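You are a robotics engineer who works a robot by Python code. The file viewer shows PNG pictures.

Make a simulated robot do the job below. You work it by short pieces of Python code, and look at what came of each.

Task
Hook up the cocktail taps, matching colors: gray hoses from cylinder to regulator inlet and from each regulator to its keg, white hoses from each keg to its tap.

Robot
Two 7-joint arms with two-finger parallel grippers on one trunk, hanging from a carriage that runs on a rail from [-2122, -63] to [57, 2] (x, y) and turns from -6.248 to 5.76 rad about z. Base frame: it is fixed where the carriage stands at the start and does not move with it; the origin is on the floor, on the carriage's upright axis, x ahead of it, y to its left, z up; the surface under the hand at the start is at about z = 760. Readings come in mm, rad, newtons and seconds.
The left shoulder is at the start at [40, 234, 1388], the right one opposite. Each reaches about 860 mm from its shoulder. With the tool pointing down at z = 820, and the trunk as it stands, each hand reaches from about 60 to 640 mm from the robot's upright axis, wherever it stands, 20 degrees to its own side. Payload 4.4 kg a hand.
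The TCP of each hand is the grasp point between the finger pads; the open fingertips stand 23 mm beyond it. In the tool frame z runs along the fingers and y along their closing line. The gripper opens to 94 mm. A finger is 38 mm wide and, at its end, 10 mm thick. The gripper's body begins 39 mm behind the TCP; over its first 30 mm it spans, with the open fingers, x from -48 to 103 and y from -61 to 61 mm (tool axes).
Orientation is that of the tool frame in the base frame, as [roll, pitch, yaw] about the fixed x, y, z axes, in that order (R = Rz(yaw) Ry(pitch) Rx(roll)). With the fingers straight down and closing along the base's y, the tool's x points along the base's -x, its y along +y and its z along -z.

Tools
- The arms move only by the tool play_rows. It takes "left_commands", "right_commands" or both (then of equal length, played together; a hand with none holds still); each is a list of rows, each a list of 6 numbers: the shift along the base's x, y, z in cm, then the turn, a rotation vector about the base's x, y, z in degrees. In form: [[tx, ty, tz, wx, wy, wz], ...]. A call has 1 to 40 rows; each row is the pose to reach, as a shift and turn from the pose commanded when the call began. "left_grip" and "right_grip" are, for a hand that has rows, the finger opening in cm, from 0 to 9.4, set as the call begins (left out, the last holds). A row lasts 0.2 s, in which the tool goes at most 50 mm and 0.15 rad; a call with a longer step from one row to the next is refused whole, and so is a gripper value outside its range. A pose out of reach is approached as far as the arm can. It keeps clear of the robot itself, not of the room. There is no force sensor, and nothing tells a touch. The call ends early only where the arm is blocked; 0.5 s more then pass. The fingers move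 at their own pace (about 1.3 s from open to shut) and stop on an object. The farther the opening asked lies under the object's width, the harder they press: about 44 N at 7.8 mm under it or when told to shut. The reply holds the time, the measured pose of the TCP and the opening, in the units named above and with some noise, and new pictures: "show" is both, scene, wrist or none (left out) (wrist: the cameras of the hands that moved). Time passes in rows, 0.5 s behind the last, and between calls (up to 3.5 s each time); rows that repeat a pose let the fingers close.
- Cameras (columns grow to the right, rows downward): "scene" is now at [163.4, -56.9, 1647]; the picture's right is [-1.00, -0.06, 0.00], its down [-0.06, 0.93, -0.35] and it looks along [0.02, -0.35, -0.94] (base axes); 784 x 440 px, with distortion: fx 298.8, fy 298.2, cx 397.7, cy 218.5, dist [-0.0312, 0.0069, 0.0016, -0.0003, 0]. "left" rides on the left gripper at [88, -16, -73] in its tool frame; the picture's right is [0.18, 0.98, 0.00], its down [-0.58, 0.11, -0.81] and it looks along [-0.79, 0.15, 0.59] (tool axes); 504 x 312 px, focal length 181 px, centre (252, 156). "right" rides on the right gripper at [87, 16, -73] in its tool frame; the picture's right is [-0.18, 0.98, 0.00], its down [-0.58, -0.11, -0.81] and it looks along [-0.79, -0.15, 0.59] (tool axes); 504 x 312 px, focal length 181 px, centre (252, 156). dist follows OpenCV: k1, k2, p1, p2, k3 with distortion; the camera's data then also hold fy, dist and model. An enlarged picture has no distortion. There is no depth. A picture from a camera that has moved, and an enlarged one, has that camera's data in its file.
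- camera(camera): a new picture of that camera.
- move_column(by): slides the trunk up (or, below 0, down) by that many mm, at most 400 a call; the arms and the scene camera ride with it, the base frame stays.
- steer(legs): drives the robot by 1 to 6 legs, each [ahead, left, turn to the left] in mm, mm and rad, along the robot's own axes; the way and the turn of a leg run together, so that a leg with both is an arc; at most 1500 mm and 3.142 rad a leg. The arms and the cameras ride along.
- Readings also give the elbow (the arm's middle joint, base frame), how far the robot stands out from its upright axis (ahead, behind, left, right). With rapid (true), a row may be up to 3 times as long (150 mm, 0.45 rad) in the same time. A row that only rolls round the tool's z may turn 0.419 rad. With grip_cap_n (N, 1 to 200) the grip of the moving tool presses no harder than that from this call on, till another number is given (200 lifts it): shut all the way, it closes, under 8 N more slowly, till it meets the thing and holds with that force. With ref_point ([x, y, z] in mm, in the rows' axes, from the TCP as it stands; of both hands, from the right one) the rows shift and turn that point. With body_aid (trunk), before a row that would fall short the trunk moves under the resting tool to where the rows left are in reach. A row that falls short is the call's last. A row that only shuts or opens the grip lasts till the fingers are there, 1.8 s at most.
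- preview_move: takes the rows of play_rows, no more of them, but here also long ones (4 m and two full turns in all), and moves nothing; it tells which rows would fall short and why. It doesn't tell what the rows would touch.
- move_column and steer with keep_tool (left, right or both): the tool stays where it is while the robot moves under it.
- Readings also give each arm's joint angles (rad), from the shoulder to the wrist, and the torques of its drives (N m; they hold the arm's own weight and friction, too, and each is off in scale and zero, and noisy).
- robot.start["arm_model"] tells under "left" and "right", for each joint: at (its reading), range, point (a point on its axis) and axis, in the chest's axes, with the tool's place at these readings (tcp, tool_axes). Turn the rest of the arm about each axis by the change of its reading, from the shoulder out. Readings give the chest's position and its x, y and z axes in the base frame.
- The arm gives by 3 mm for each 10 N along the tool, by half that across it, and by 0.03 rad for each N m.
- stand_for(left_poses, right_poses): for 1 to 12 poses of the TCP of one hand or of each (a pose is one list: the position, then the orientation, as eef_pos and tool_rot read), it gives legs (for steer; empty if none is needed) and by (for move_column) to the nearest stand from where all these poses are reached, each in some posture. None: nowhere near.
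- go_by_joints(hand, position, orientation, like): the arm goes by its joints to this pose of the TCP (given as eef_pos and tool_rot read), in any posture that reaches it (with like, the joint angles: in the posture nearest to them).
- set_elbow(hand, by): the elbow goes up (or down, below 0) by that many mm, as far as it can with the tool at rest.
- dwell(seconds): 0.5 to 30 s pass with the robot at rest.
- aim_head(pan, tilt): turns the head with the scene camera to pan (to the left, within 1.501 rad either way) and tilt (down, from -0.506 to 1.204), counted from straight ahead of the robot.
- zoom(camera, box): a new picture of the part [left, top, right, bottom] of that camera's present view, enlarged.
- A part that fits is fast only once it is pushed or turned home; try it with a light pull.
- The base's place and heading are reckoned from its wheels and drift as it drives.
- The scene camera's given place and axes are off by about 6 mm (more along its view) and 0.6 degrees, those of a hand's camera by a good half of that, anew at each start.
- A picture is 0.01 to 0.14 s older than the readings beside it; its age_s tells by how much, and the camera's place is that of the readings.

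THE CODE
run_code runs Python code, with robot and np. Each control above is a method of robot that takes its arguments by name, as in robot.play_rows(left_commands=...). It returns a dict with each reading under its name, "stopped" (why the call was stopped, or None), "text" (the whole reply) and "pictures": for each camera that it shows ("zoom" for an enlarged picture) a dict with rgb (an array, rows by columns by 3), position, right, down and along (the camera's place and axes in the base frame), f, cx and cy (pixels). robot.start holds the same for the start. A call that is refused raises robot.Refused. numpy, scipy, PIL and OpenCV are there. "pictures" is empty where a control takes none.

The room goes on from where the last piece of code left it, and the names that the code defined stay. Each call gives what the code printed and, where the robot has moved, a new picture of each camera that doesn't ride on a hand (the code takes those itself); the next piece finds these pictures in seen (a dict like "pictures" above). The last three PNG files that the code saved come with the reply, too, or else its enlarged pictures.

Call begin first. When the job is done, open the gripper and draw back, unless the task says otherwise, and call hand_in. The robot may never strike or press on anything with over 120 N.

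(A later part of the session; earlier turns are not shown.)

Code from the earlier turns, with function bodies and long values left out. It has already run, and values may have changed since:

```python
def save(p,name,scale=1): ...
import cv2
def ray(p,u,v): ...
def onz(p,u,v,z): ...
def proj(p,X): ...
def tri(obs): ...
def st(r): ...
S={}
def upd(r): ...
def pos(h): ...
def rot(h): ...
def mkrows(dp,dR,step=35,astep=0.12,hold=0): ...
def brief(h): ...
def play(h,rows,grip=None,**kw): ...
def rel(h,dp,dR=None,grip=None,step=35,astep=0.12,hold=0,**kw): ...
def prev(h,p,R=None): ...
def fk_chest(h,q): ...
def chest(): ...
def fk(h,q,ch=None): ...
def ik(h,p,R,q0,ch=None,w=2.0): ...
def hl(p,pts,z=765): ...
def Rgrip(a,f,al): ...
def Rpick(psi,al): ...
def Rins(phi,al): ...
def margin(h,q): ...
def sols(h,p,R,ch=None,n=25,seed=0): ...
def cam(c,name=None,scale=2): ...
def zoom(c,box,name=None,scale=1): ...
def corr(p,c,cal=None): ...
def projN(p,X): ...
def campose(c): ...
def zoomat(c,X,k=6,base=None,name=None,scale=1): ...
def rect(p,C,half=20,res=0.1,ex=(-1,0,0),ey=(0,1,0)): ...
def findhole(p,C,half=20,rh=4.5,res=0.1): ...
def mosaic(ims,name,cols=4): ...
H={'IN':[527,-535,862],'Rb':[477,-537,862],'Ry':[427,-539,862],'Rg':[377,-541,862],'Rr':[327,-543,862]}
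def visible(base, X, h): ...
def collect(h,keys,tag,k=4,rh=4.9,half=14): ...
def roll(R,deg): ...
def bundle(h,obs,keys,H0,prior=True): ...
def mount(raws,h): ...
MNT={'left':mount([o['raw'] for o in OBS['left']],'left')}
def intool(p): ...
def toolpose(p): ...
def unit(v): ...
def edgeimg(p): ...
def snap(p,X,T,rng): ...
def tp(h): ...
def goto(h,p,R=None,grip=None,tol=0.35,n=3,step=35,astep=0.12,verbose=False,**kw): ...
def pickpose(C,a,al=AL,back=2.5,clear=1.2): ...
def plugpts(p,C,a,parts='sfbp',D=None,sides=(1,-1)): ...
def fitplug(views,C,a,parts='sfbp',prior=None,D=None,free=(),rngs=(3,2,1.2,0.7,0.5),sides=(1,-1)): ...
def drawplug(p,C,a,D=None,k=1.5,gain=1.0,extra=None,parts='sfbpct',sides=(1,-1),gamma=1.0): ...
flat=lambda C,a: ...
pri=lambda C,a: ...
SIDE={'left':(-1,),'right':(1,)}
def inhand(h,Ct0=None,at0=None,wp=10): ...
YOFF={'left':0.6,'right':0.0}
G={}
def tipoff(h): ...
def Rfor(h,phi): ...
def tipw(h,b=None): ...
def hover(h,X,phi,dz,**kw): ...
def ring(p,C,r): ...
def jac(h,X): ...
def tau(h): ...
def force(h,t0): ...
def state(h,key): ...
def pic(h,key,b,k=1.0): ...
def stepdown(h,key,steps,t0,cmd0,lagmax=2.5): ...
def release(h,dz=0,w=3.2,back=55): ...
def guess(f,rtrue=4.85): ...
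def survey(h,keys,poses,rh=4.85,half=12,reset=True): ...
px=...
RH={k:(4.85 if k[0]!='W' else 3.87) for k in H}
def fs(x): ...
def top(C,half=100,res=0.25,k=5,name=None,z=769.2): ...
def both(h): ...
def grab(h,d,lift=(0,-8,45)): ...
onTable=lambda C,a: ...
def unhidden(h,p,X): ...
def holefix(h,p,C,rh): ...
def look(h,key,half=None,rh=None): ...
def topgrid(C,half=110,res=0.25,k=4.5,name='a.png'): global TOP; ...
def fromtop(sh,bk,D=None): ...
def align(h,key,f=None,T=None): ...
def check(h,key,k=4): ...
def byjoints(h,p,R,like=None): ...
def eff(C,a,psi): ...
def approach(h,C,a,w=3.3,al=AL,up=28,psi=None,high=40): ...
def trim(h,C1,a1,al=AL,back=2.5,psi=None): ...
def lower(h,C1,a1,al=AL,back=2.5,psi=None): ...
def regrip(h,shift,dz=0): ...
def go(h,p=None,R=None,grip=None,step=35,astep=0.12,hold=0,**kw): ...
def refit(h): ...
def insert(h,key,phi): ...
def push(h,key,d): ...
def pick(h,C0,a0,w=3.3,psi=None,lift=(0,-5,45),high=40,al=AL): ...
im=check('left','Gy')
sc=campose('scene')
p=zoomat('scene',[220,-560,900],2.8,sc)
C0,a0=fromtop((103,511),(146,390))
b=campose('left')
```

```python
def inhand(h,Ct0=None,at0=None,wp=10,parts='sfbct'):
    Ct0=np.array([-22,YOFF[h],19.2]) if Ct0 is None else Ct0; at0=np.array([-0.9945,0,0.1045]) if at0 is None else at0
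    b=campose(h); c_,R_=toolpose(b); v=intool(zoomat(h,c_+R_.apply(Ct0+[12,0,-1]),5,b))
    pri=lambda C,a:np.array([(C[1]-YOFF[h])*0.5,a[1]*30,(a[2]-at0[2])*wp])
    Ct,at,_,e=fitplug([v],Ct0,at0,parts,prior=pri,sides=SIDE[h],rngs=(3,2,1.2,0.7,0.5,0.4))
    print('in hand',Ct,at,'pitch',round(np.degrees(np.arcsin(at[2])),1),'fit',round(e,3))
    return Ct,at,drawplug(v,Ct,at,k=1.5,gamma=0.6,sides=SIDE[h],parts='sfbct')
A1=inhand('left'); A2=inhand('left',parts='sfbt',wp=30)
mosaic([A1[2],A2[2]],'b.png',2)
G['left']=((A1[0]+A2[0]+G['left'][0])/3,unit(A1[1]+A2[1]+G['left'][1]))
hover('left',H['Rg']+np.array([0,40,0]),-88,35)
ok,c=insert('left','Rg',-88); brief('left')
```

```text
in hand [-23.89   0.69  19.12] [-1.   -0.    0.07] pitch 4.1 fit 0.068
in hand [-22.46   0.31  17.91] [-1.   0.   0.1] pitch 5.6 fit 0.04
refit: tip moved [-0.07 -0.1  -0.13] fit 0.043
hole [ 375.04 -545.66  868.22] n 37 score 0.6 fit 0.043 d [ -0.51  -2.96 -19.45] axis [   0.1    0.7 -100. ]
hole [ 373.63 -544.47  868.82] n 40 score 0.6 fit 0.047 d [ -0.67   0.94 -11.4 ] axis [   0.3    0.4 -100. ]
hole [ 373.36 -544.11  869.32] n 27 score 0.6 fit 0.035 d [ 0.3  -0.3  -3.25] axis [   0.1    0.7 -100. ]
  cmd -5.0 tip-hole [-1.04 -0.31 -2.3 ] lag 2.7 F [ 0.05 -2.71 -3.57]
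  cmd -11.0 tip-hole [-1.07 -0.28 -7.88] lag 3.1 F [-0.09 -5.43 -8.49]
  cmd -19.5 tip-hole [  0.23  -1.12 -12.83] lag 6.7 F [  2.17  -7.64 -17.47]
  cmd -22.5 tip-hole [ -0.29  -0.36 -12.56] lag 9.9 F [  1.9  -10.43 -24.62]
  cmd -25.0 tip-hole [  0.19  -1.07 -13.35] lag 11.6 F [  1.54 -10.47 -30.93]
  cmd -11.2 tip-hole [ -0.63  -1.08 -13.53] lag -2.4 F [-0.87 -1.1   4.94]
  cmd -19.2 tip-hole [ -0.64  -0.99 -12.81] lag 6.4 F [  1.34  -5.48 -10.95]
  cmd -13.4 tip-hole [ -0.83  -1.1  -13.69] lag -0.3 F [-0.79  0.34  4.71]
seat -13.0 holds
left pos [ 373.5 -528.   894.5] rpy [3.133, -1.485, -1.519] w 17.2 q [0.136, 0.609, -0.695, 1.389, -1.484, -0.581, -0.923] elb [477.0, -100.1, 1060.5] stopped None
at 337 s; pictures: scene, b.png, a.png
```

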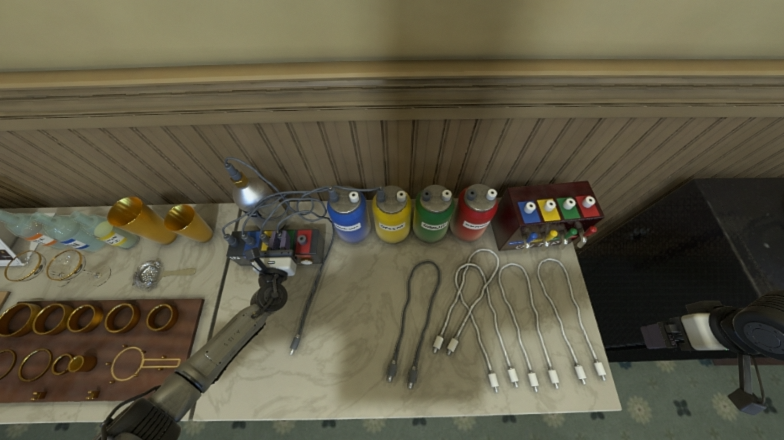

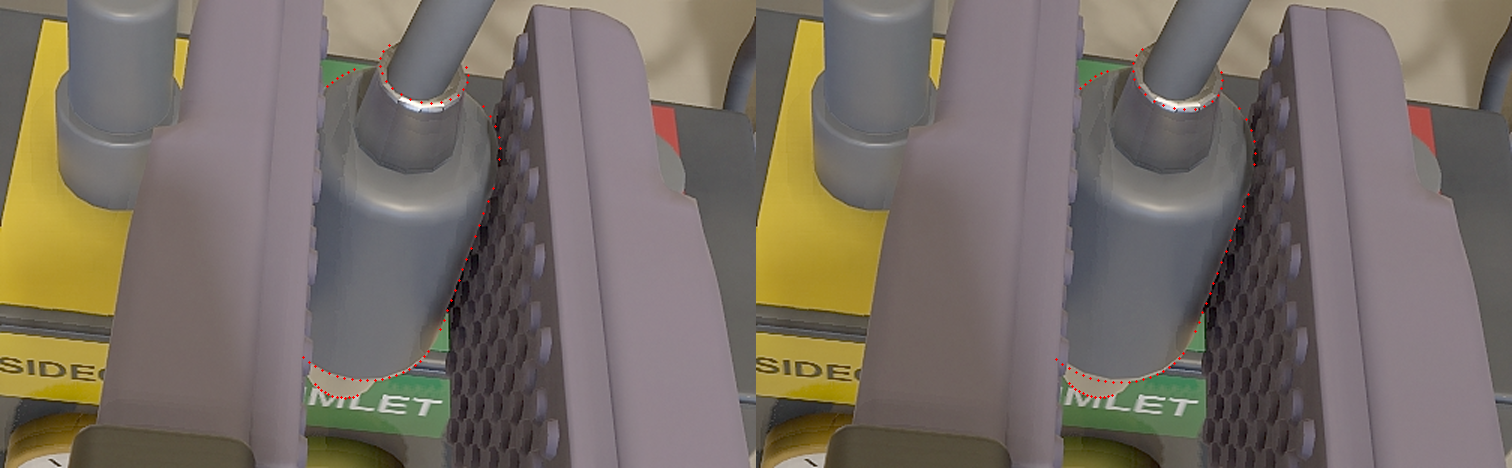

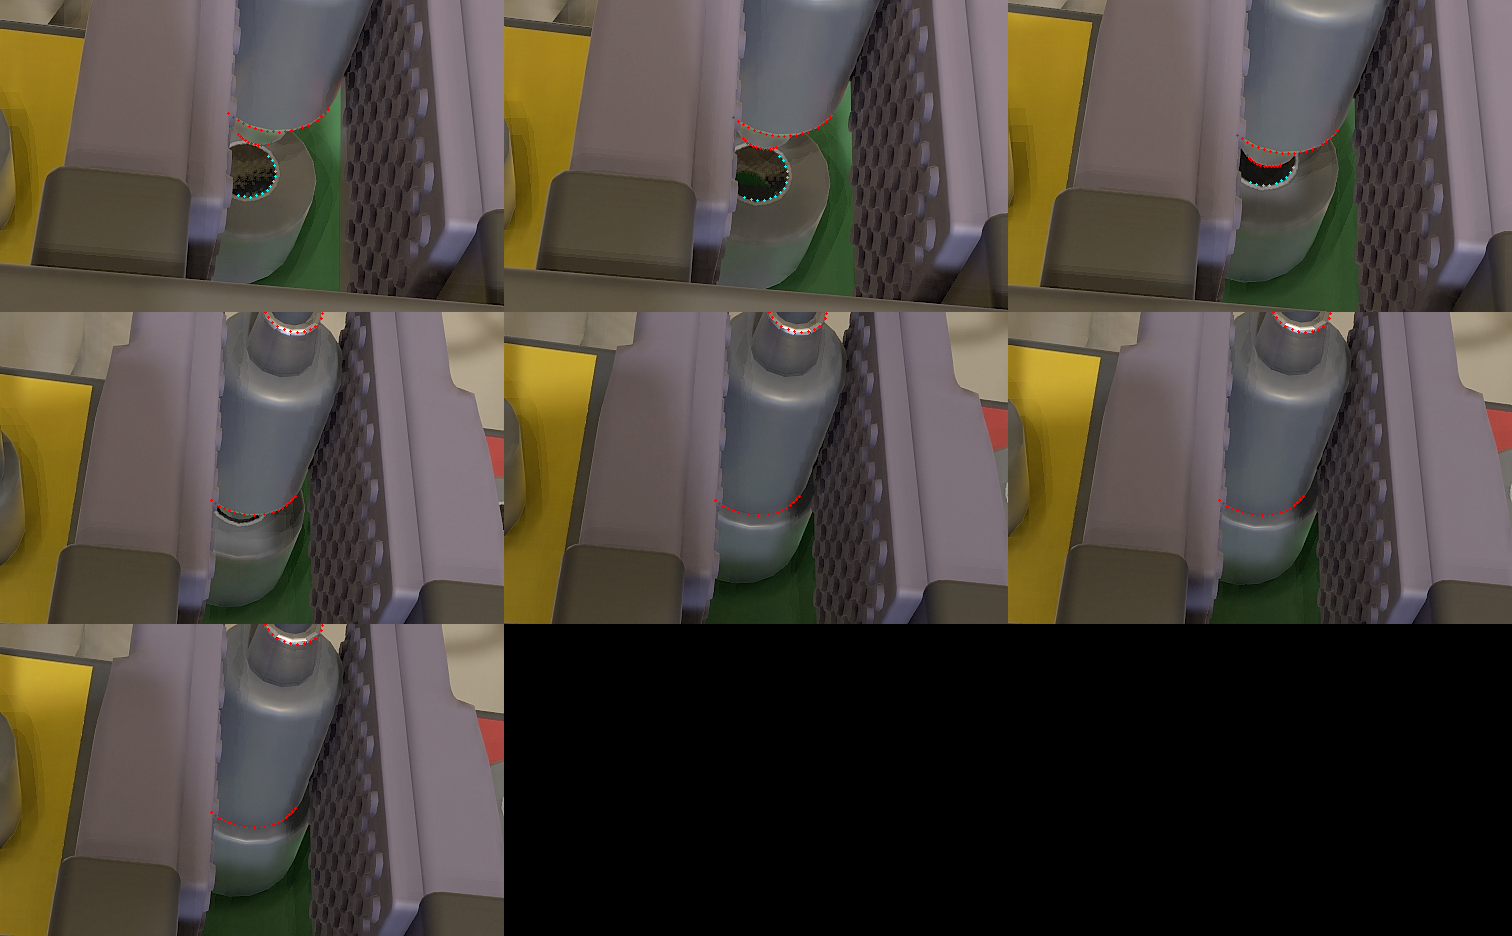

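```python
for k in px: H[k][2]=968.4
def grab(h,d,lift=(0,-8,45)):
    assert np.linalg.norm(d)<5
    rel(h,d,hold=1); play(h,[[0,0,0,0,0,0]]*4,grip=0); rel(h,lift,step=15,hold=1); print('w',S[h+'_grip_width'])
    A1=inhand(h); A2=inhand(h,A1[0],None,wp=30,parts='sfbt'); G[h]=(A1[0]*0.3+A2[0]*0.7,unit(A1[1]*0.3+A2[1]*0.7)); return cv2.resize(A2[2],(504,312))
release('left'); im=check('left','Rg'); 
go('left',[430,-380,980]); go('left',[500,-260,1000],Rpick(90,6)); brief('left')
sc=campose('scene'); p=zoomat('scene',[330,-520,850],2.8,sc); mosaic([im,p['rgb']],'a.png',2)
topgrid([320,-280],name='b.png')
```

```text
left pos [ 499.1 -261.3  999.9] rpy [3.141, 0.105, -1.569] w 32.4 q [-0.087, 1.543, -0.62, 2.152, 1.183, -1.096, -2.464] elb [653.8, -54.8, 1345.8] stopped None
at 344 s; pictures: scene, a.png, b.png
```

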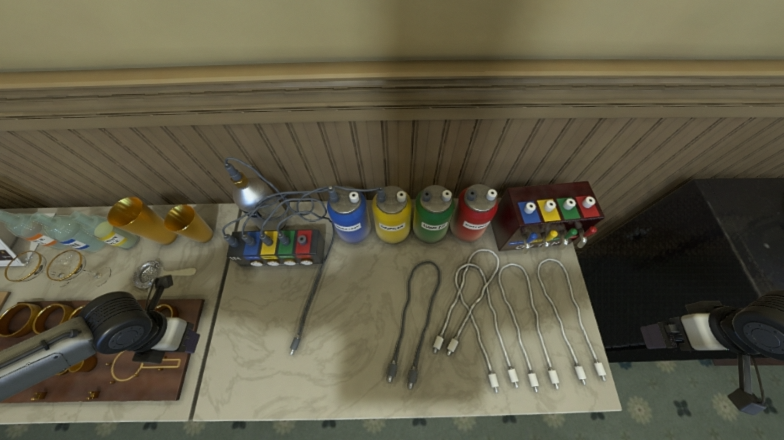

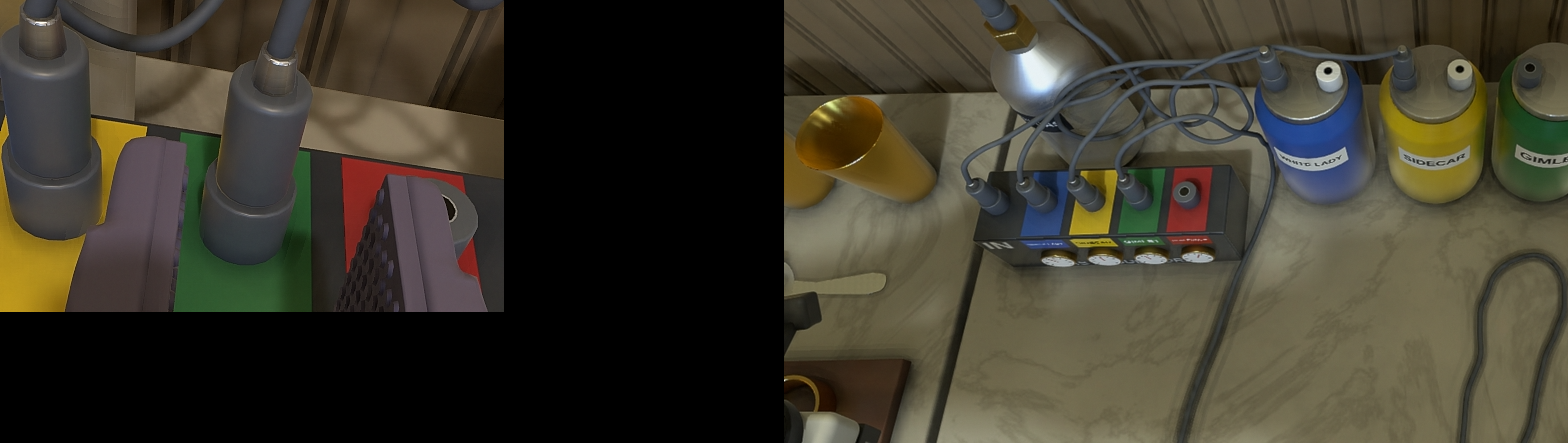

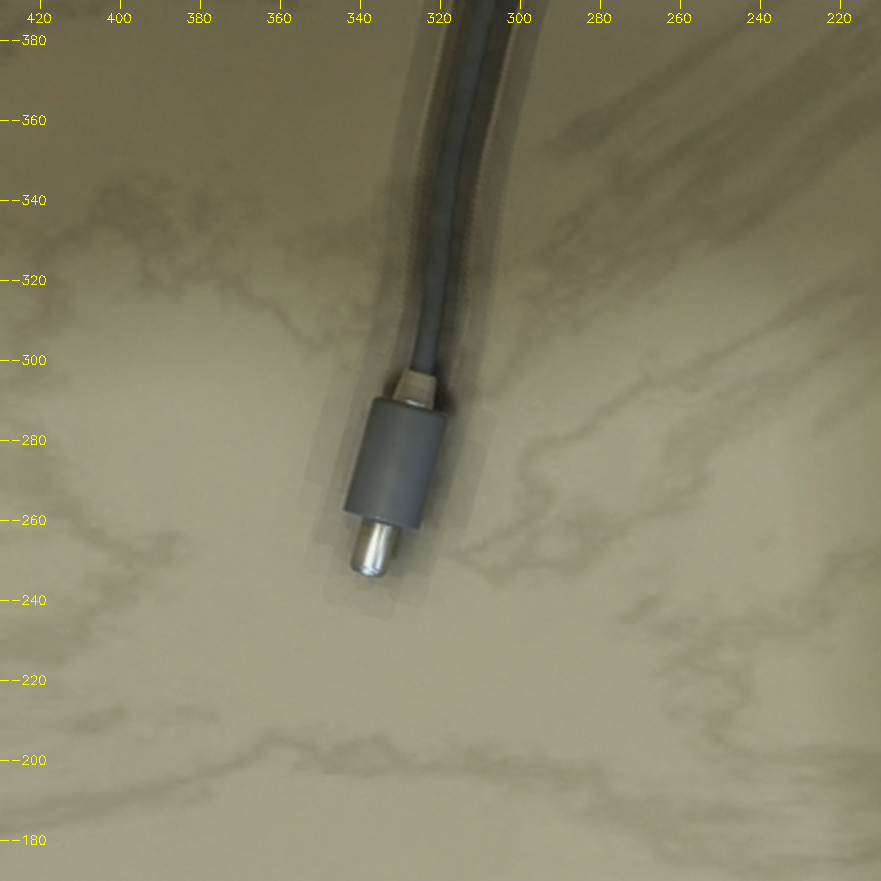

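```python
C0,a0=fromtop((381,520),(418,372))
go('left',[350,-280,900],Rpick(80,6)); pick('left',C0,a0)
go('left',[300,-350,1000],Rpick(85,6)); go('left',[240,-460,1150],Rins(-90,40)); go('left',[220,-600,1220],Rins(-90,22)); brief('left')
go('left',[190,-668,1130],Rins(-90,12)); go('left',[100,-670,1090],Rins(-93,10)); b1=campose('left')
go('left',[-25,-668,1070],Rins(-98,6)); brief('left')
sc=campose('scene'); p2=zoomat('scene',[150,-620,970],2.6,sc); b=campose('left')
mosaic([p2['rgb']],'c.png',2); mosaic([cv2.resize(x['rgb'],None,fx=1.5,fy=1.5) for x in (b1,b)],'b.png',2)
```

```text
top [ 334.75 -260.    769.2 ] -> [ 335.  -260.   769.2] [ 0.27  0.96 -0.  ] 0.07
seen [ 334.85 -260.96  769.52] [ 0.26  0.97 -0.  ] 0.038 guess off [-0.15 -0.96  0.32]
low [ 334.12 -261.46  768.74] [ 0.25  0.97 -0.  ] 0.027 in tool [-21.6    0.6   20.69] z 788.3
  trim [-0.03 -0.17 -2.02]
w 17.4
in hand [-22.49   0.68  18.8 ] [-1.   0.   0.1] pitch 5.5 fit 0.061
in hand [-22.23   0.6   18.64] [-0.99 -0.    0.1 ] pitch 5.8 fit 0.039
left pos [ 217.4 -600.5 1218. ] rpy [-3.135, -1.188, -1.571] w 17.4 q [0.752, 0.555, -0.798, 2.012, 0.035, -1.319, -2.22] elb [462.1, -276.5, 1147.5] stopped None
left pos [ -24.1 -670.9 1071.6] rpy [-3.097, -1.468, -1.747] w 17.4 q [0.698, -0.049, -0.976, 1.148, -0.836, -0.756, -1.751] elb [240.5, -288.8, 1100.6] stopped None
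at 362 s; pictures: scene, a.png, c.png, b.png
```

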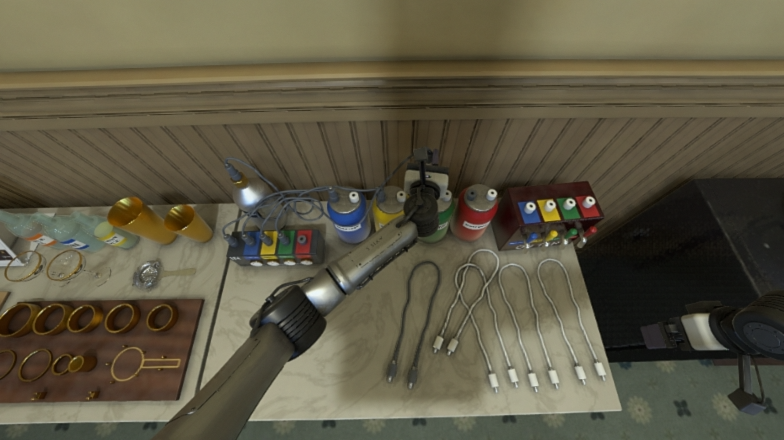

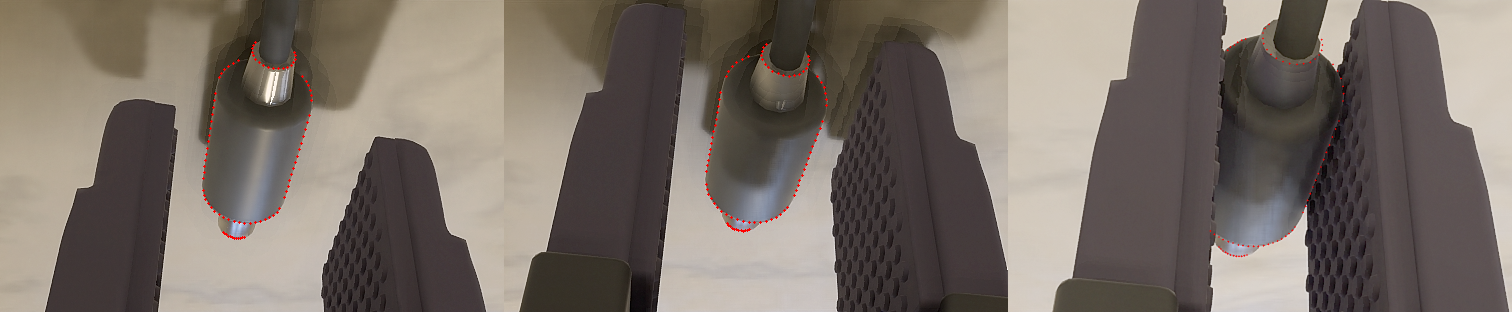

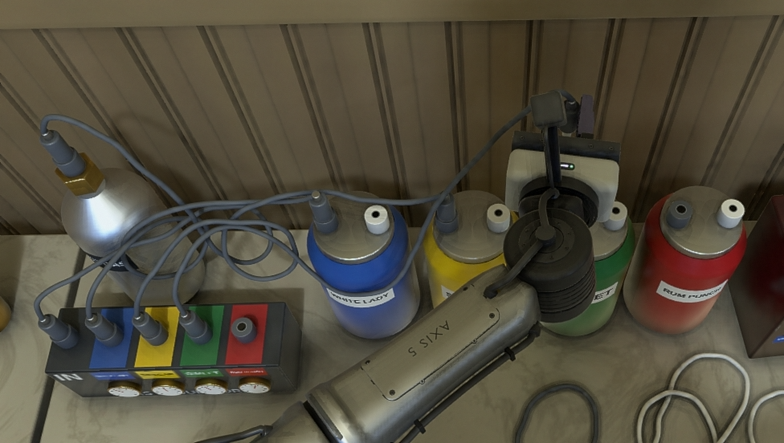

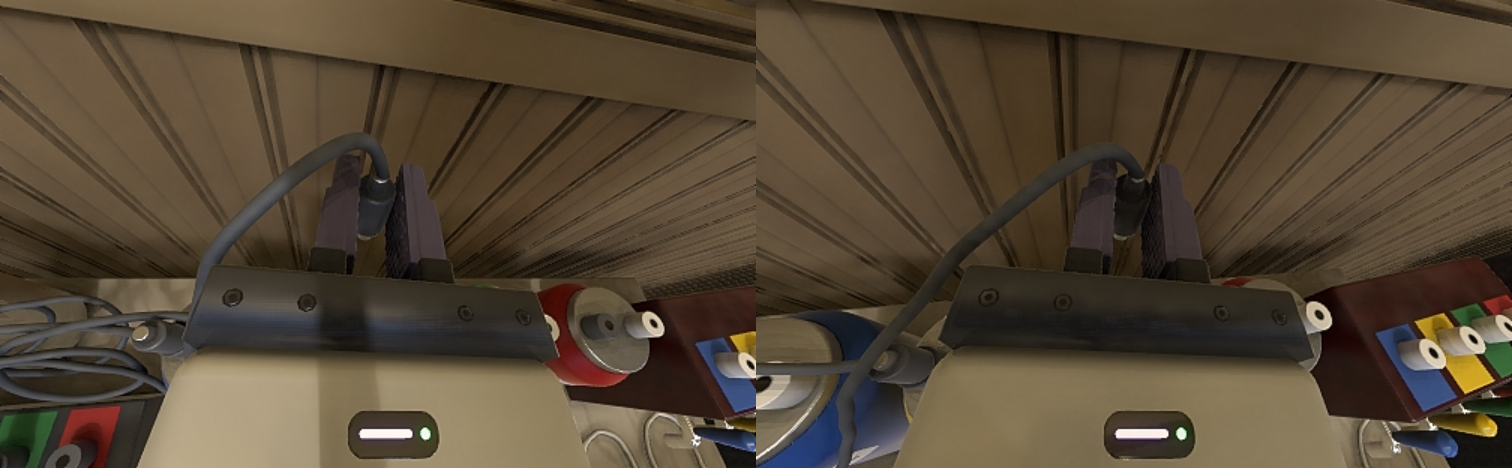

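```python
hover('left',H['Gg']+np.array([0,-28,0]),-97,26); b1=campose('left'); save(b1,'b.png',1.5)
ok,c=insert('left','Gg',-97); brief('left')
```

```text
refit: tip moved [-0.07  0.05 -0.2 ] fit 0.063
hole [ -26.83 -636.52  968.35] n 58 score 0.59 fit 0.077 d [ -1.63   1.52 -20.51] axis [   0.6    0.4 -100. ]
hole [ -28.13 -635.18  968.5 ] n 34 score 0.6 fit 0.036 d [  0.18  -0.05 -12.27] axis [   0.7    0.4 -100. ]
hole [ -27.83 -635.95  968.17] n 22 score 0.54 fit 0.037 d [ 0.74 -0.83 -3.32] axis [   0.6    0.5 -100. ]
hole [ -26.64 -637.23  968.95] n 26 score 0.6 fit 0.034 d [ 0.26 -0.56 -3.63] axis [   0.7    0.4 -100. ]
  cmd -5.0 tip-hole [-0.72  1.49 -3.29] lag 1.7 F [-0.75 -1.9  -4.6 ]
  cmd -11.0 tip-hole [-0.07  1.73 -7.75] lag 3.3 F [-2.03 -3.64 -8.98]
  cmd -19.5 tip-hole [  0.55   1.51 -12.84] lag 6.7 F [ -5.13 -10.08 -20.07]
  cmd -22.5 tip-hole [ -0.07   1.52 -12.83] lag 9.7 F [ -4.48  -7.12 -22.96]
  cmd -11.0 tip-hole [ -0.18   1.87 -13.17] lag -2.1 F [-0.01 -4.22  2.12]
  cmd -19.0 tip-hole [ -0.68   1.03 -13.23] lag 5.8 F [ -1.81  -3.71 -11.56]
  cmd -13.2 tip-hole [ -0.31   1.5  -13.35] lag -0.1 F [-1.06 -3.66 -0.64]
seat -12.8 holds
left pos [ -23.8 -619.8  993.3] rpy [-3.088, -1.474, -1.749] w 17.4 q [0.557, -0.054, -1.007, 1.103, -1.096, -0.761, -1.536] elb [237.4, -246.6, 1065.1] stopped None
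at 373 s; pictures: scene, b.png, a.png
```

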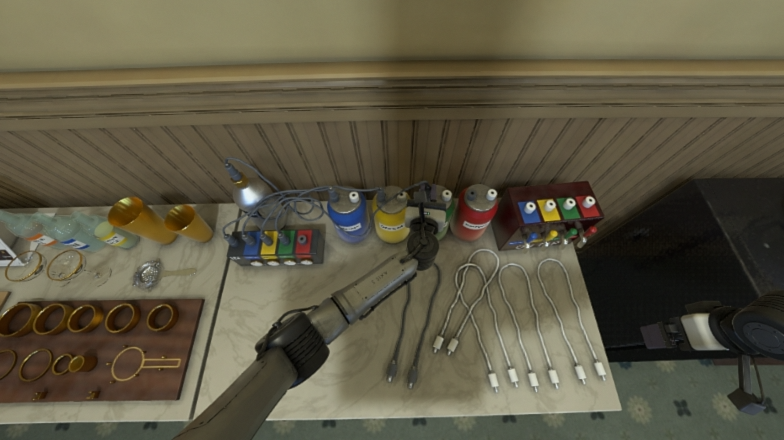

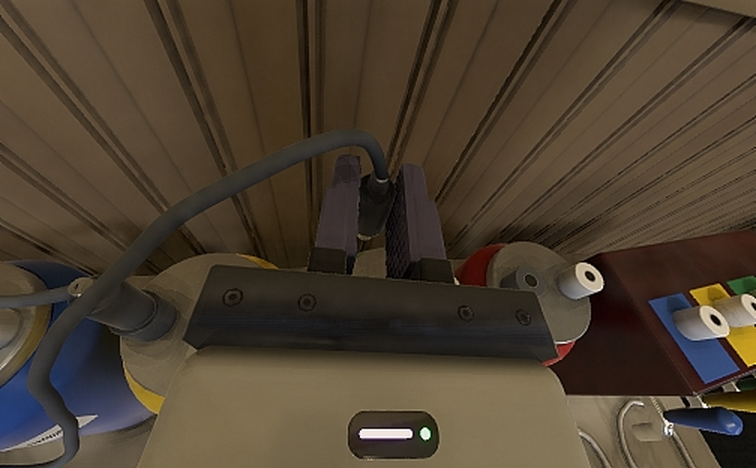

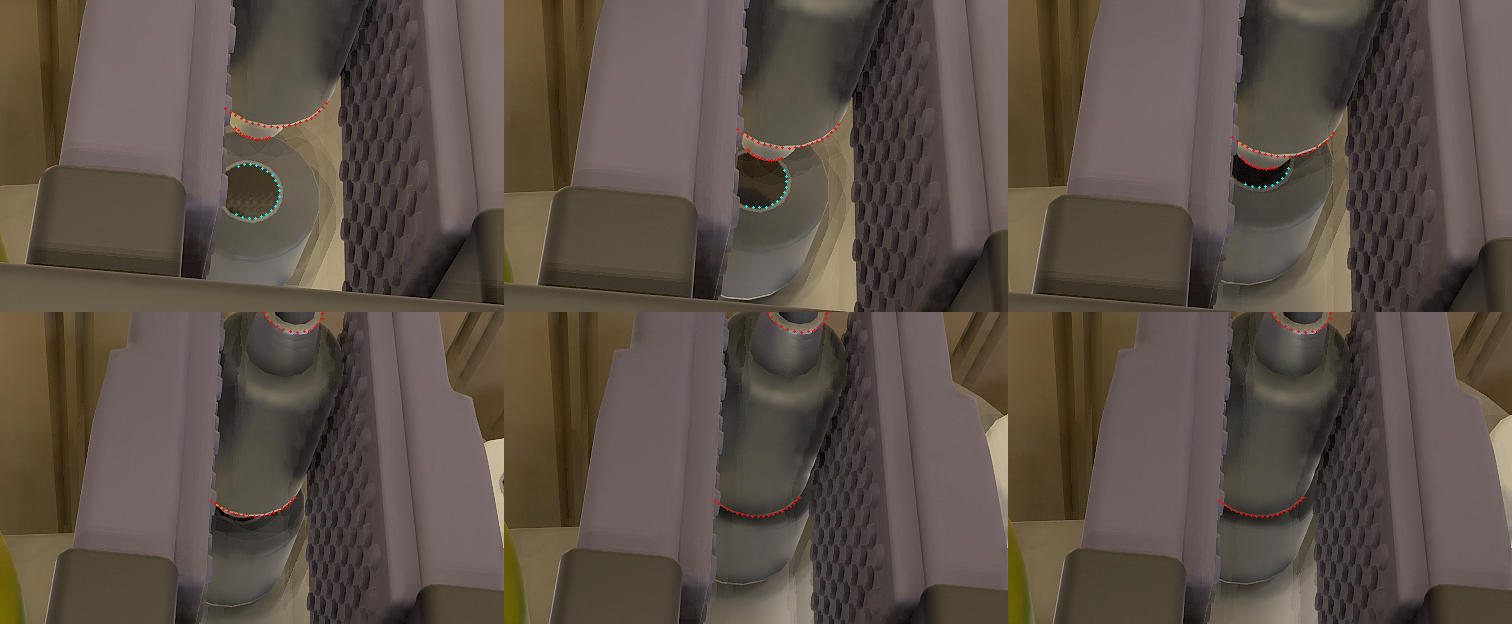

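```python
for k in px: H[k][2]=969.2
release('left'); im=check('left','Gg'); 
go('left',[60,-430,1030]); go('left',[400,-300,1000],Rins(-90,50)); brief('left')
sc=campose('scene'); p=zoomat('scene',[120,-580,900],2.8,sc); mosaic([im,p['rgb']],'a.png',2)
topgrid([30,-240],name='b.png')
```

```text
left pos [ 400.3 -302.8  999.5] rpy [-3.14, -0.699, -1.57] w 32.3 q [-0.152, 1.363, -0.775, 2.375, -0.077, -0.941, -1.679] elb [640.8, -42.2, 1273.7] stopped None
at 380 s; pictures: scene, a.png, b.png
```

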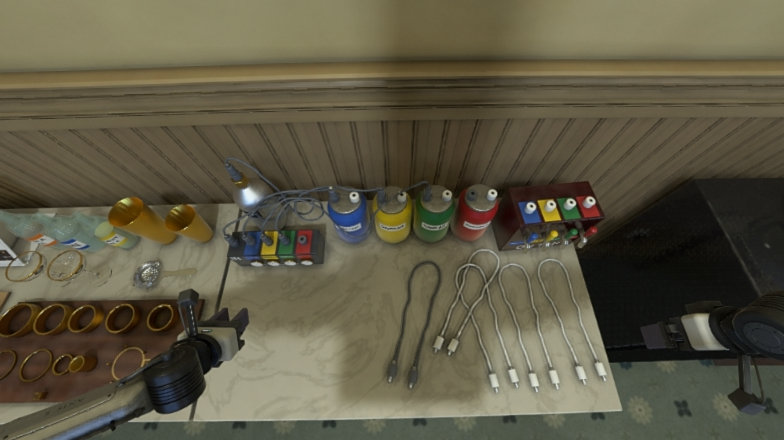

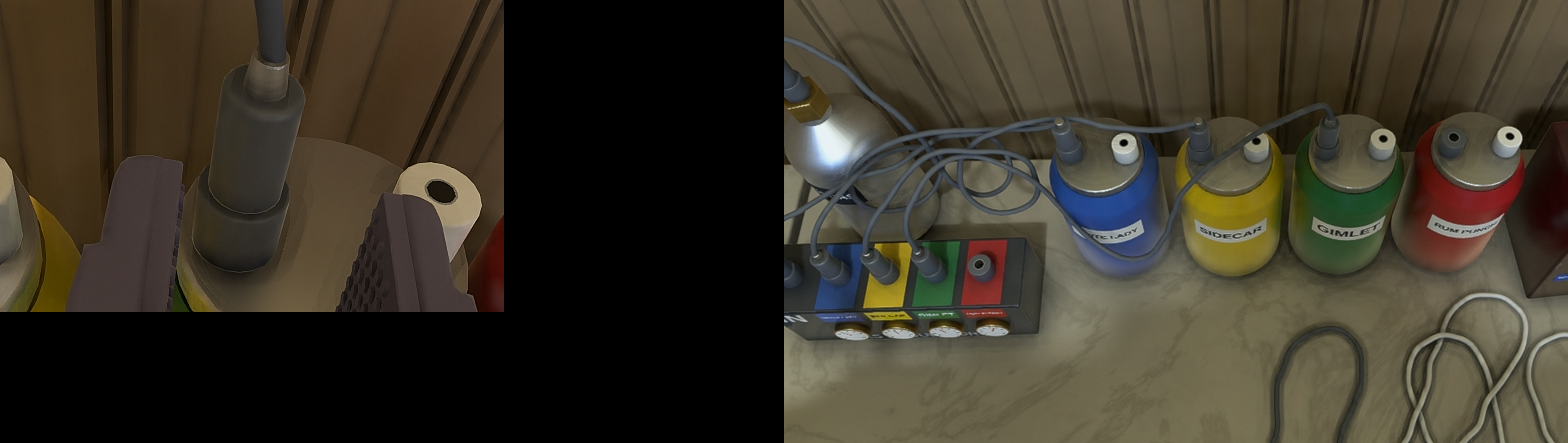

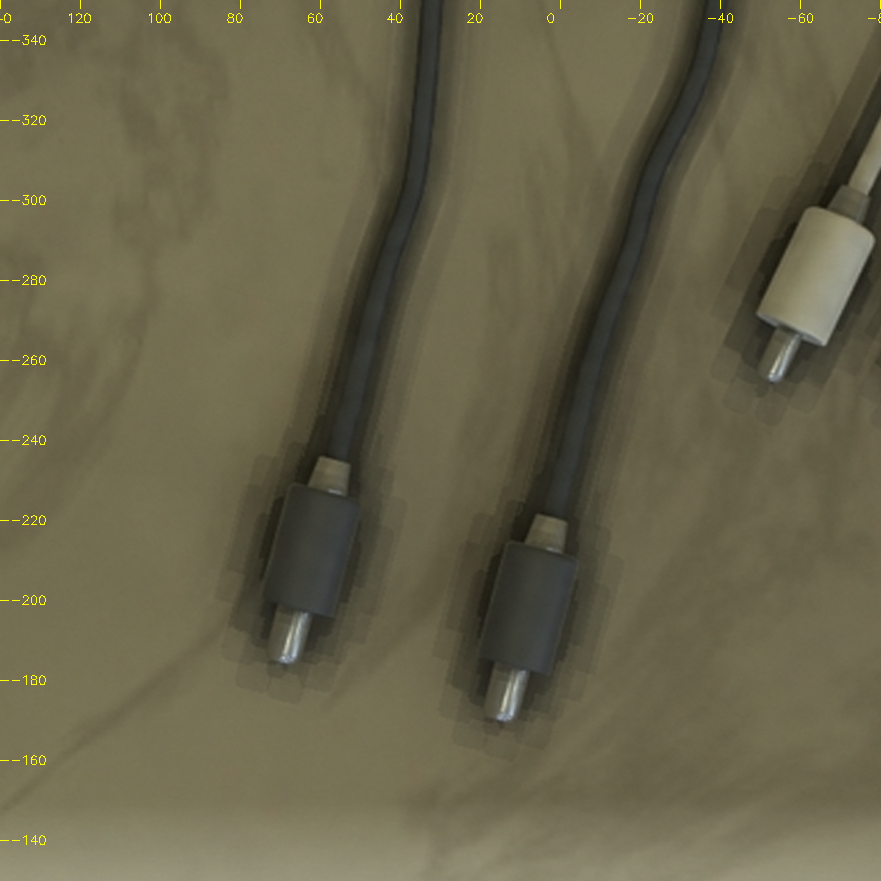

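```python
C0,a0=fromtop((297,610),(333,458))
go('left',[130,-240,920],Rpick(80,6)); pick('left',C0,a0); brief('left')
go('left',[130,-280,920],Rpick(80,6)); go('left',[240,-360,960],Rins(-95,45)); hover('left',H['Rr']+np.array([5,90,0]),-88,55); brief('left')
b=campose('left'); save(b,'b.png',1.5)
```

```text
top [  65.75 -197.5   769.2 ] -> [  66.28 -197.95  769.2 ] [ 0.27  0.96 -0.  ] 0.1
seen [  66.96 -200.52  769.36] [ 0.26  0.97 -0.01] 0.067 guess off [ 0.68 -2.56  0.16]
low [  66.78 -200.2   770.17] [ 0.26  0.97 -0.01] 0.056 in tool [-20.46   0.25  18.93] z 786.6
  trim [ 0.2  -1.57 -0.28]
w 17.2
in hand [-24.51   0.77  20.44] [-1.    0.    0.09] pitch 5.2 fit 0.063
in hand [-23.97   0.65  20.05] [-1.  -0.   0.1] pitch 5.7 fit 0.064
left pos [  60.7 -229.9  830.2] rpy [-3.136, 0.103, -1.838] w 17.2 q [0.223, 0.288, -1.234, 1.777, 0.389, -1.642, -2.18] elb [358.8, -126.0, 1020.2] stopped None
left pos [ 330.  -439.2  960.6] rpy [3.098, -1.471, -1.486] w 17.2 q [-0.026, 0.777, -0.768, 1.871, -1.164, -0.82, -1.283] elb [527.3, -48.8, 1093.2] stopped None
at 395 s; pictures: scene, a.png, b.png
```

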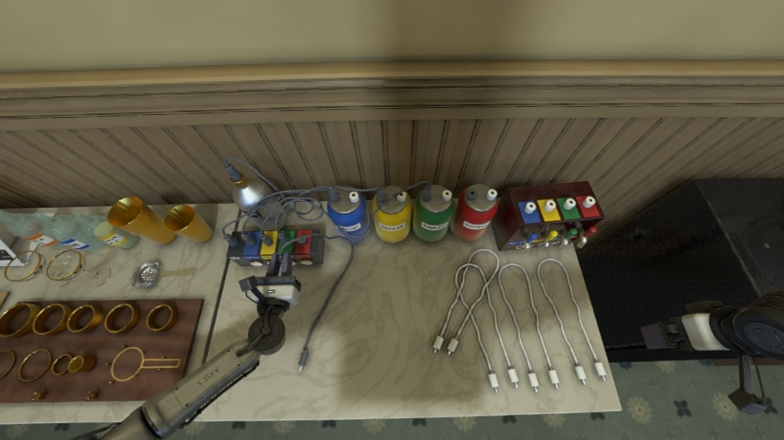

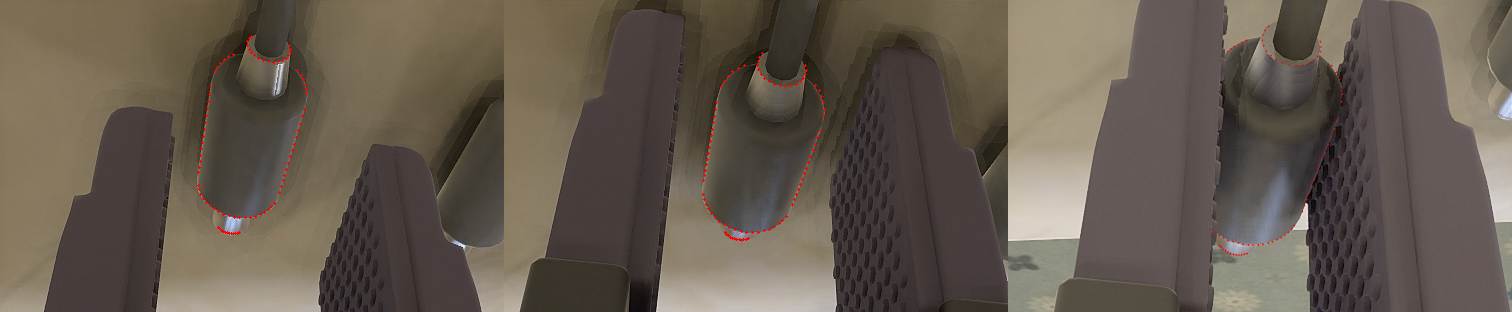

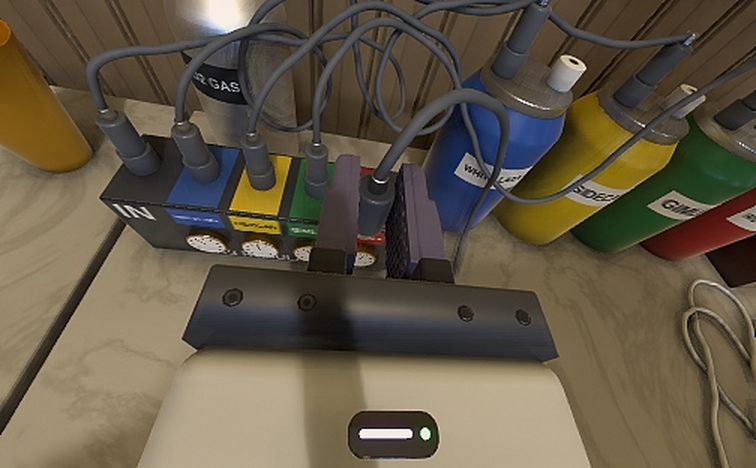

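```python
def remeasure(h):
    A2=inhand(h,G[h][0],None,wp=30,parts='sfbt'); Ct=(A2[0]+G[h][0])/2; at=unit(A2[1]+G[h][1])
    # pull the poorly seen depth halfway toward the usual grip
    w=unit(Ct-corr(dict(position=MNT[h][0],right=MNT[h][1].as_matrix()[:,0],down=MNT[h][1].as_matrix()[:,1],along=MNT[h][1].as_matrix()[:,2]),h)['position'])
    Ct=Ct+w*((np.array([-22.3,YOFF[h],18.9])-Ct)@w)*0.4; G[h]=(Ct,at); print('G',Ct,at)
remeasure('left')
hover('left',H['Rr']+np.array([0,40,0]),-88,35)
ok,c=insert('left','Rr',-88); brief('left')
```

```text
in hand [-21.21   0.17  17.78] [-1.   0.   0.1] pitch 5.6 fit 0.048
G [-22.57   0.41  18.9 ] [-1.   0.   0.1]
refit: tip moved [-0.    0.12 -0.07] fit 0.057
hole [ 325.01 -545.3   868.  ] n 60 score 0.57 fit 0.077 d [ -2.11  -1.11 -20.75] axis [  -0.5    0.7 -100. ]
hole [ 324.91 -546.35  868.63] n 31 score 0.6 fit 0.035 d [  0.31  -0.21 -10.37] axis [  -0.4    0.7 -100. ]
hole [ 324.36 -545.44  868.09] n 27 score 0.6 fit 0.04 d [ 0.76  0.78 -3.75] axis [  -0.4    0.7 -100. ]
hole [ 324.11 -545.37  868.1 ] n 27 score 0.6 fit 0.03 d [ 0.76  0.85 -3.46] axis [  -0.4    0.7 -100. ]
  cmd -5.0 tip-hole [-0.91  0.26 -3.82] lag 1.2 F [ 0.56 -2.81 -4.04]
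  cmd -11.0 tip-hole [-1.2  -0.   -8.07] lag 2.9 F [ 0.43 -3.22 -9.23]
  cmd -19.5 tip-hole [ -0.96   0.92 -12.62] lag 6.9 F [  2.8   -5.58 -17.79]
  cmd -22.5 tip-hole [ -1.09   1.37 -12.8 ] lag 9.7 F [  2.64  -9.54 -29.67]
  cmd -10.9 tip-hole [ -1.35   0.68 -12.66] lag -1.8 F [-0.02 -0.13  2.62]
  cmd -18.9 tip-hole [ -0.92  -0.12 -12.69] lag 6.2 F [  0.99  -6.96 -16.35]
  cmd -13.1 tip-hole [ -1.2    0.7  -13.02] lag 0.1 F [-0.16 -1.11  0.13]
seat -12.7 holds
left pos [ 323.9 -527.9  893.7] rpy [3.141, -1.474, -1.538] w 17.1 q [0.185, 0.572, -0.805, 1.421, -1.361, -0.661, -1.054] elb [464.7, -115.7, 1057.1] stopped None
at 408 s; pictures: scene, a.png
```

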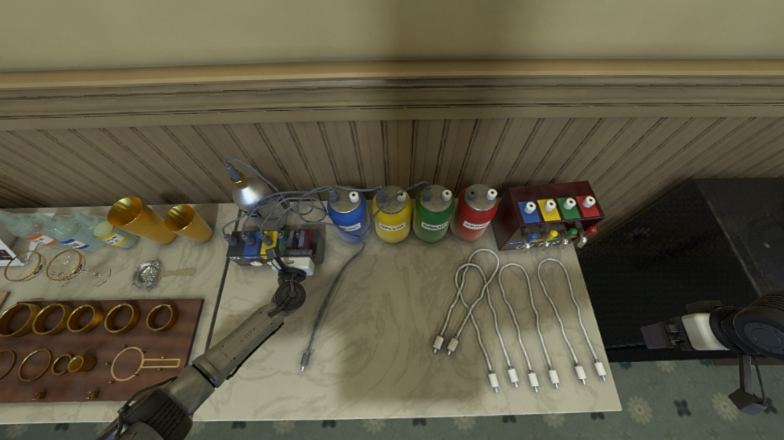

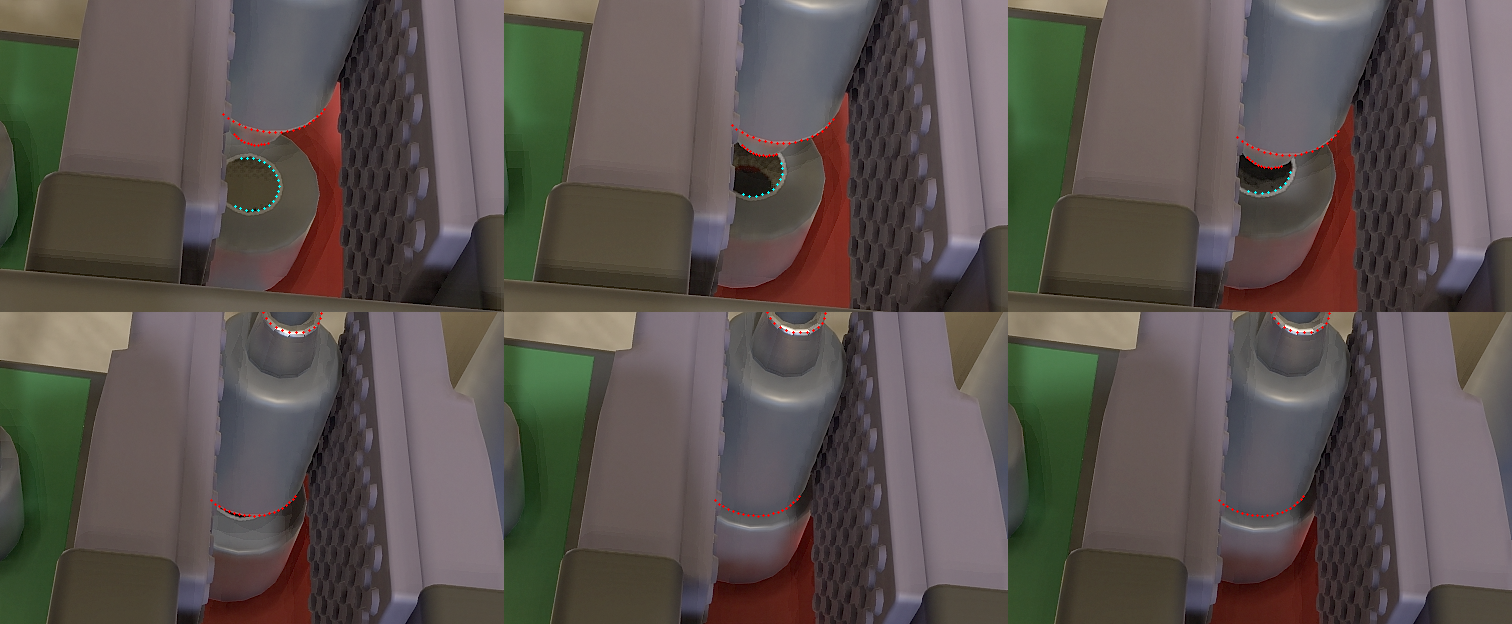

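```python
release('left'); im=check('left','Rr'); 
go('left',[400,-380,980]); go('left',[480,-260,1000],Rpick(90,6)); brief('left')
sc=campose('scene'); p=zoomat('scene',[250,-500,850],2.8,sc); mosaic([im,p['rgb']],'a.png',2)
topgrid([290,-260],name='b.png')
for phi in(-100,-110,-118):
    R_=Rins(phi,6); print(phi,ik('left',H['Gr']+[0,0,-15]-R_.apply(tipoff('left')),R_,[0.6,-0.05,-1.1,1.1,-1.0,-0.8,-1.5]))
```

```text
left pos [ 481.4 -260.7  999.6] rpy [-3.141, 0.105, -1.571] w 32.3 q [0.07, 1.511, -0.764, 2.189, 1.152, -1.14, -2.412] elb [652.8, -59.4, 1332.4] stopped None
-100 (array([ 0.78, -0.37, -1.31,  0.56, -1.04, -0.81, -1.2 ]), np.float64(0.17067060961651975))
-110 (array([ 0.74, -0.28, -1.21,  0.7 , -1.16, -0.62, -1.25]), np.float64(0.04264256109172415))
-118 (array([ 0.75, -0.22, -1.24,  0.76, -1.2 , -0.48, -1.19]), np.float64(0.04781755992644832))
at 415 s; pictures: scene, a.png, b.png
```

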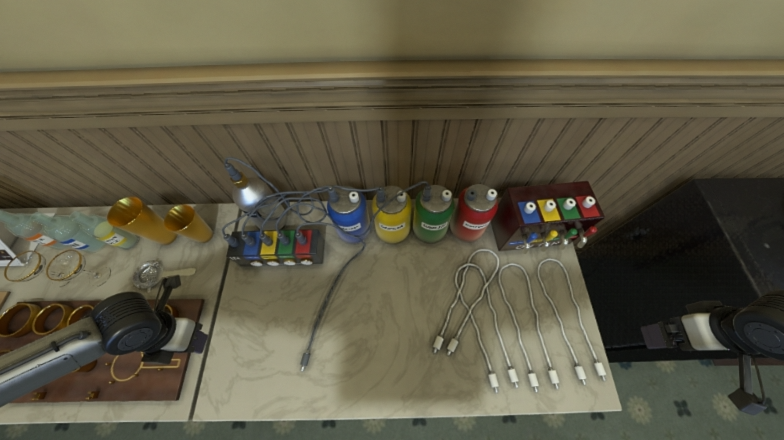

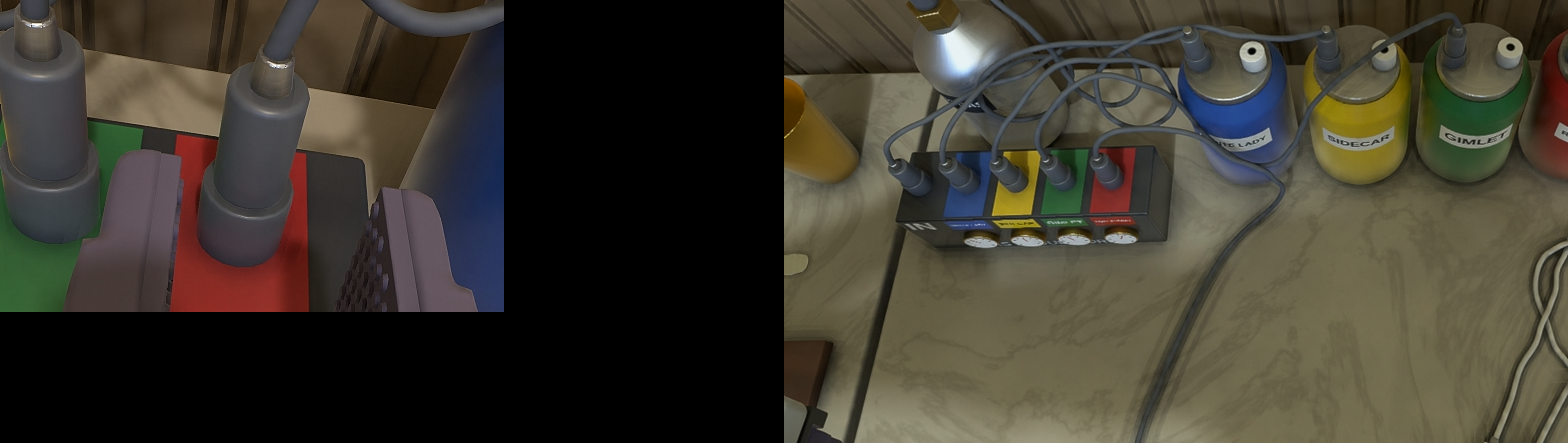

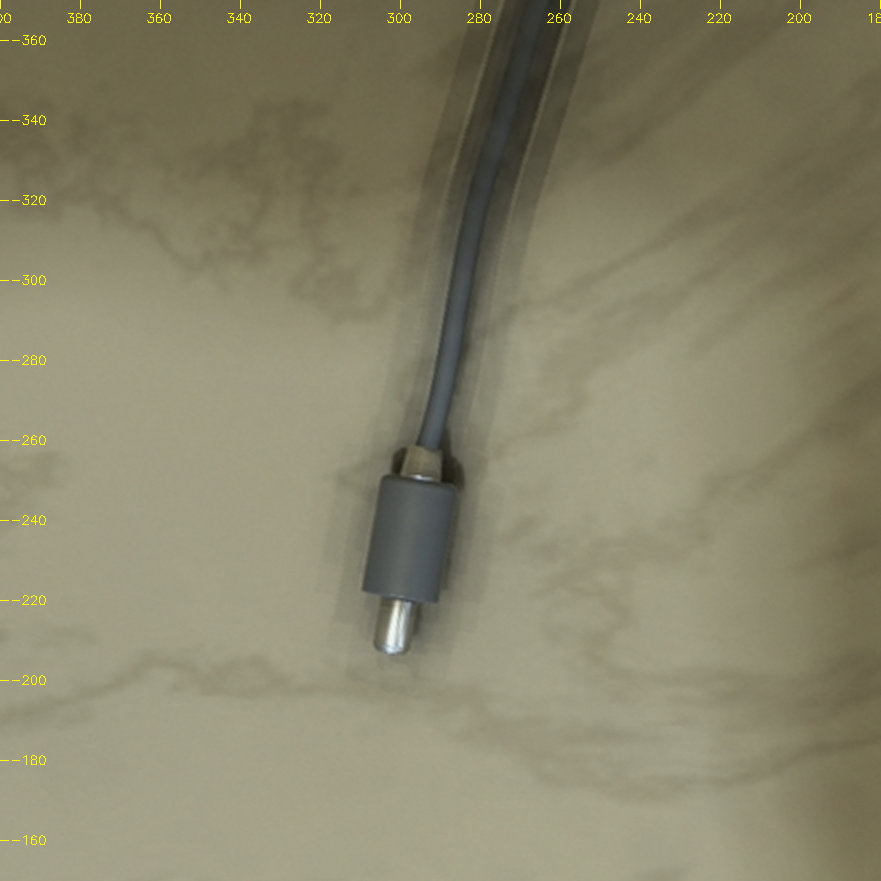

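```python
def scenefix(keys,half=14):
    sc=campose('scene'); out={}; ims=[]
    for k in keys:
        p=zoomat('scene',H[k],6,sc); f=findhole(p,H[k],half,RH[k]-0.25); out[k]=f; ims.append(cv2.resize(f['vis'],(140,140)))
        print(k,f['X'],f['X']-H[k],round(f['r'],2),round(f['fit'],2))
    return out,ims
sc=campose('scene')
for k,(u,v) in dict(Tb=(531,205.5),Ty=(550,204),Tg=(570,202.5),Tr=(590,201)).items():
    H[k]=onz(sc,u,v,980); RH[k]=3.87
o1,ims1=scenefix(['Wb','Wg','Gr','Wr','Tb','Ty','Tg','Tr'],16)
upd(robot.steer(legs=[[0,-175,0]])); print(S['robot x, y, heading'],S['chest position'],S['stopped'])
o2,ims2=scenefix(['Wb','Wg','Gr','Wr','Tb','Ty','Tg','Tr'],20)
mosaic(ims1+ims2,'a.png',8)
```

```text
Wb [ 169.99 -630.67  969.2 ] [0.69 1.23 0.  ] 3.57 0.05
Wg [ -79.85 -637.47  969.2 ] [1.28 1.64 0.  ] 3.69 0.03
Gr [-148.07 -639.68  969.2 ] [1.45 1.49 0.  ] 4.62 0.03
Wr [-202.43 -641.35  969.2 ] [1.82 1.82 0.  ] 3.63 0.05
Tb [-294.16 -595.63  980.  ] [-0.19  1.49  0.  ] 3.7 0.03
Ty [-348.2  -602.06  980.  ] [-3.22  0.16  0.  ] 3.73 0.04
Tg [-402.35 -608.5   980.  ] [-3.12 -1.07  0.  ] 3.69 0.03
Tr [-456.55 -615.03  980.  ] [-2.46 -2.33  0.  ] 3.61 0.04
[-130.9, -1.5, -1.557] [-127.3, -4.6, 1374.1] None
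Wb [ 169.93 -631.04  969.2 ] [0.63 0.86 0.  ] 3.57 0.05
Wg [ -79.75 -637.61  969.2 ] [1.38 1.5  0.  ] 3.63 0.04
Gr [-147.98 -639.85  969.2 ] [1.54 1.32 0.  ] 4.6 0.0
Wr [-202.1  -641.47  969.2 ] [2.15 1.7  0.  ] 3.68 0.04
Tb [-296.6  -595.95  980.  ] [-2.64  1.17  0.  ] 3.84 0.03
Ty [-350.53 -602.46  980.  ] [-5.54 -0.24  0.  ] 3.82 0.05
Tg [-404.63 -608.84  980.  ] [-5.41 -1.42  0.  ] 3.76 0.05
Tr [-458.62 -615.28  980.  ] [-4.53 -2.58  0.  ] 3.7 0.03
at 416 s; pictures: scene, a.png
```

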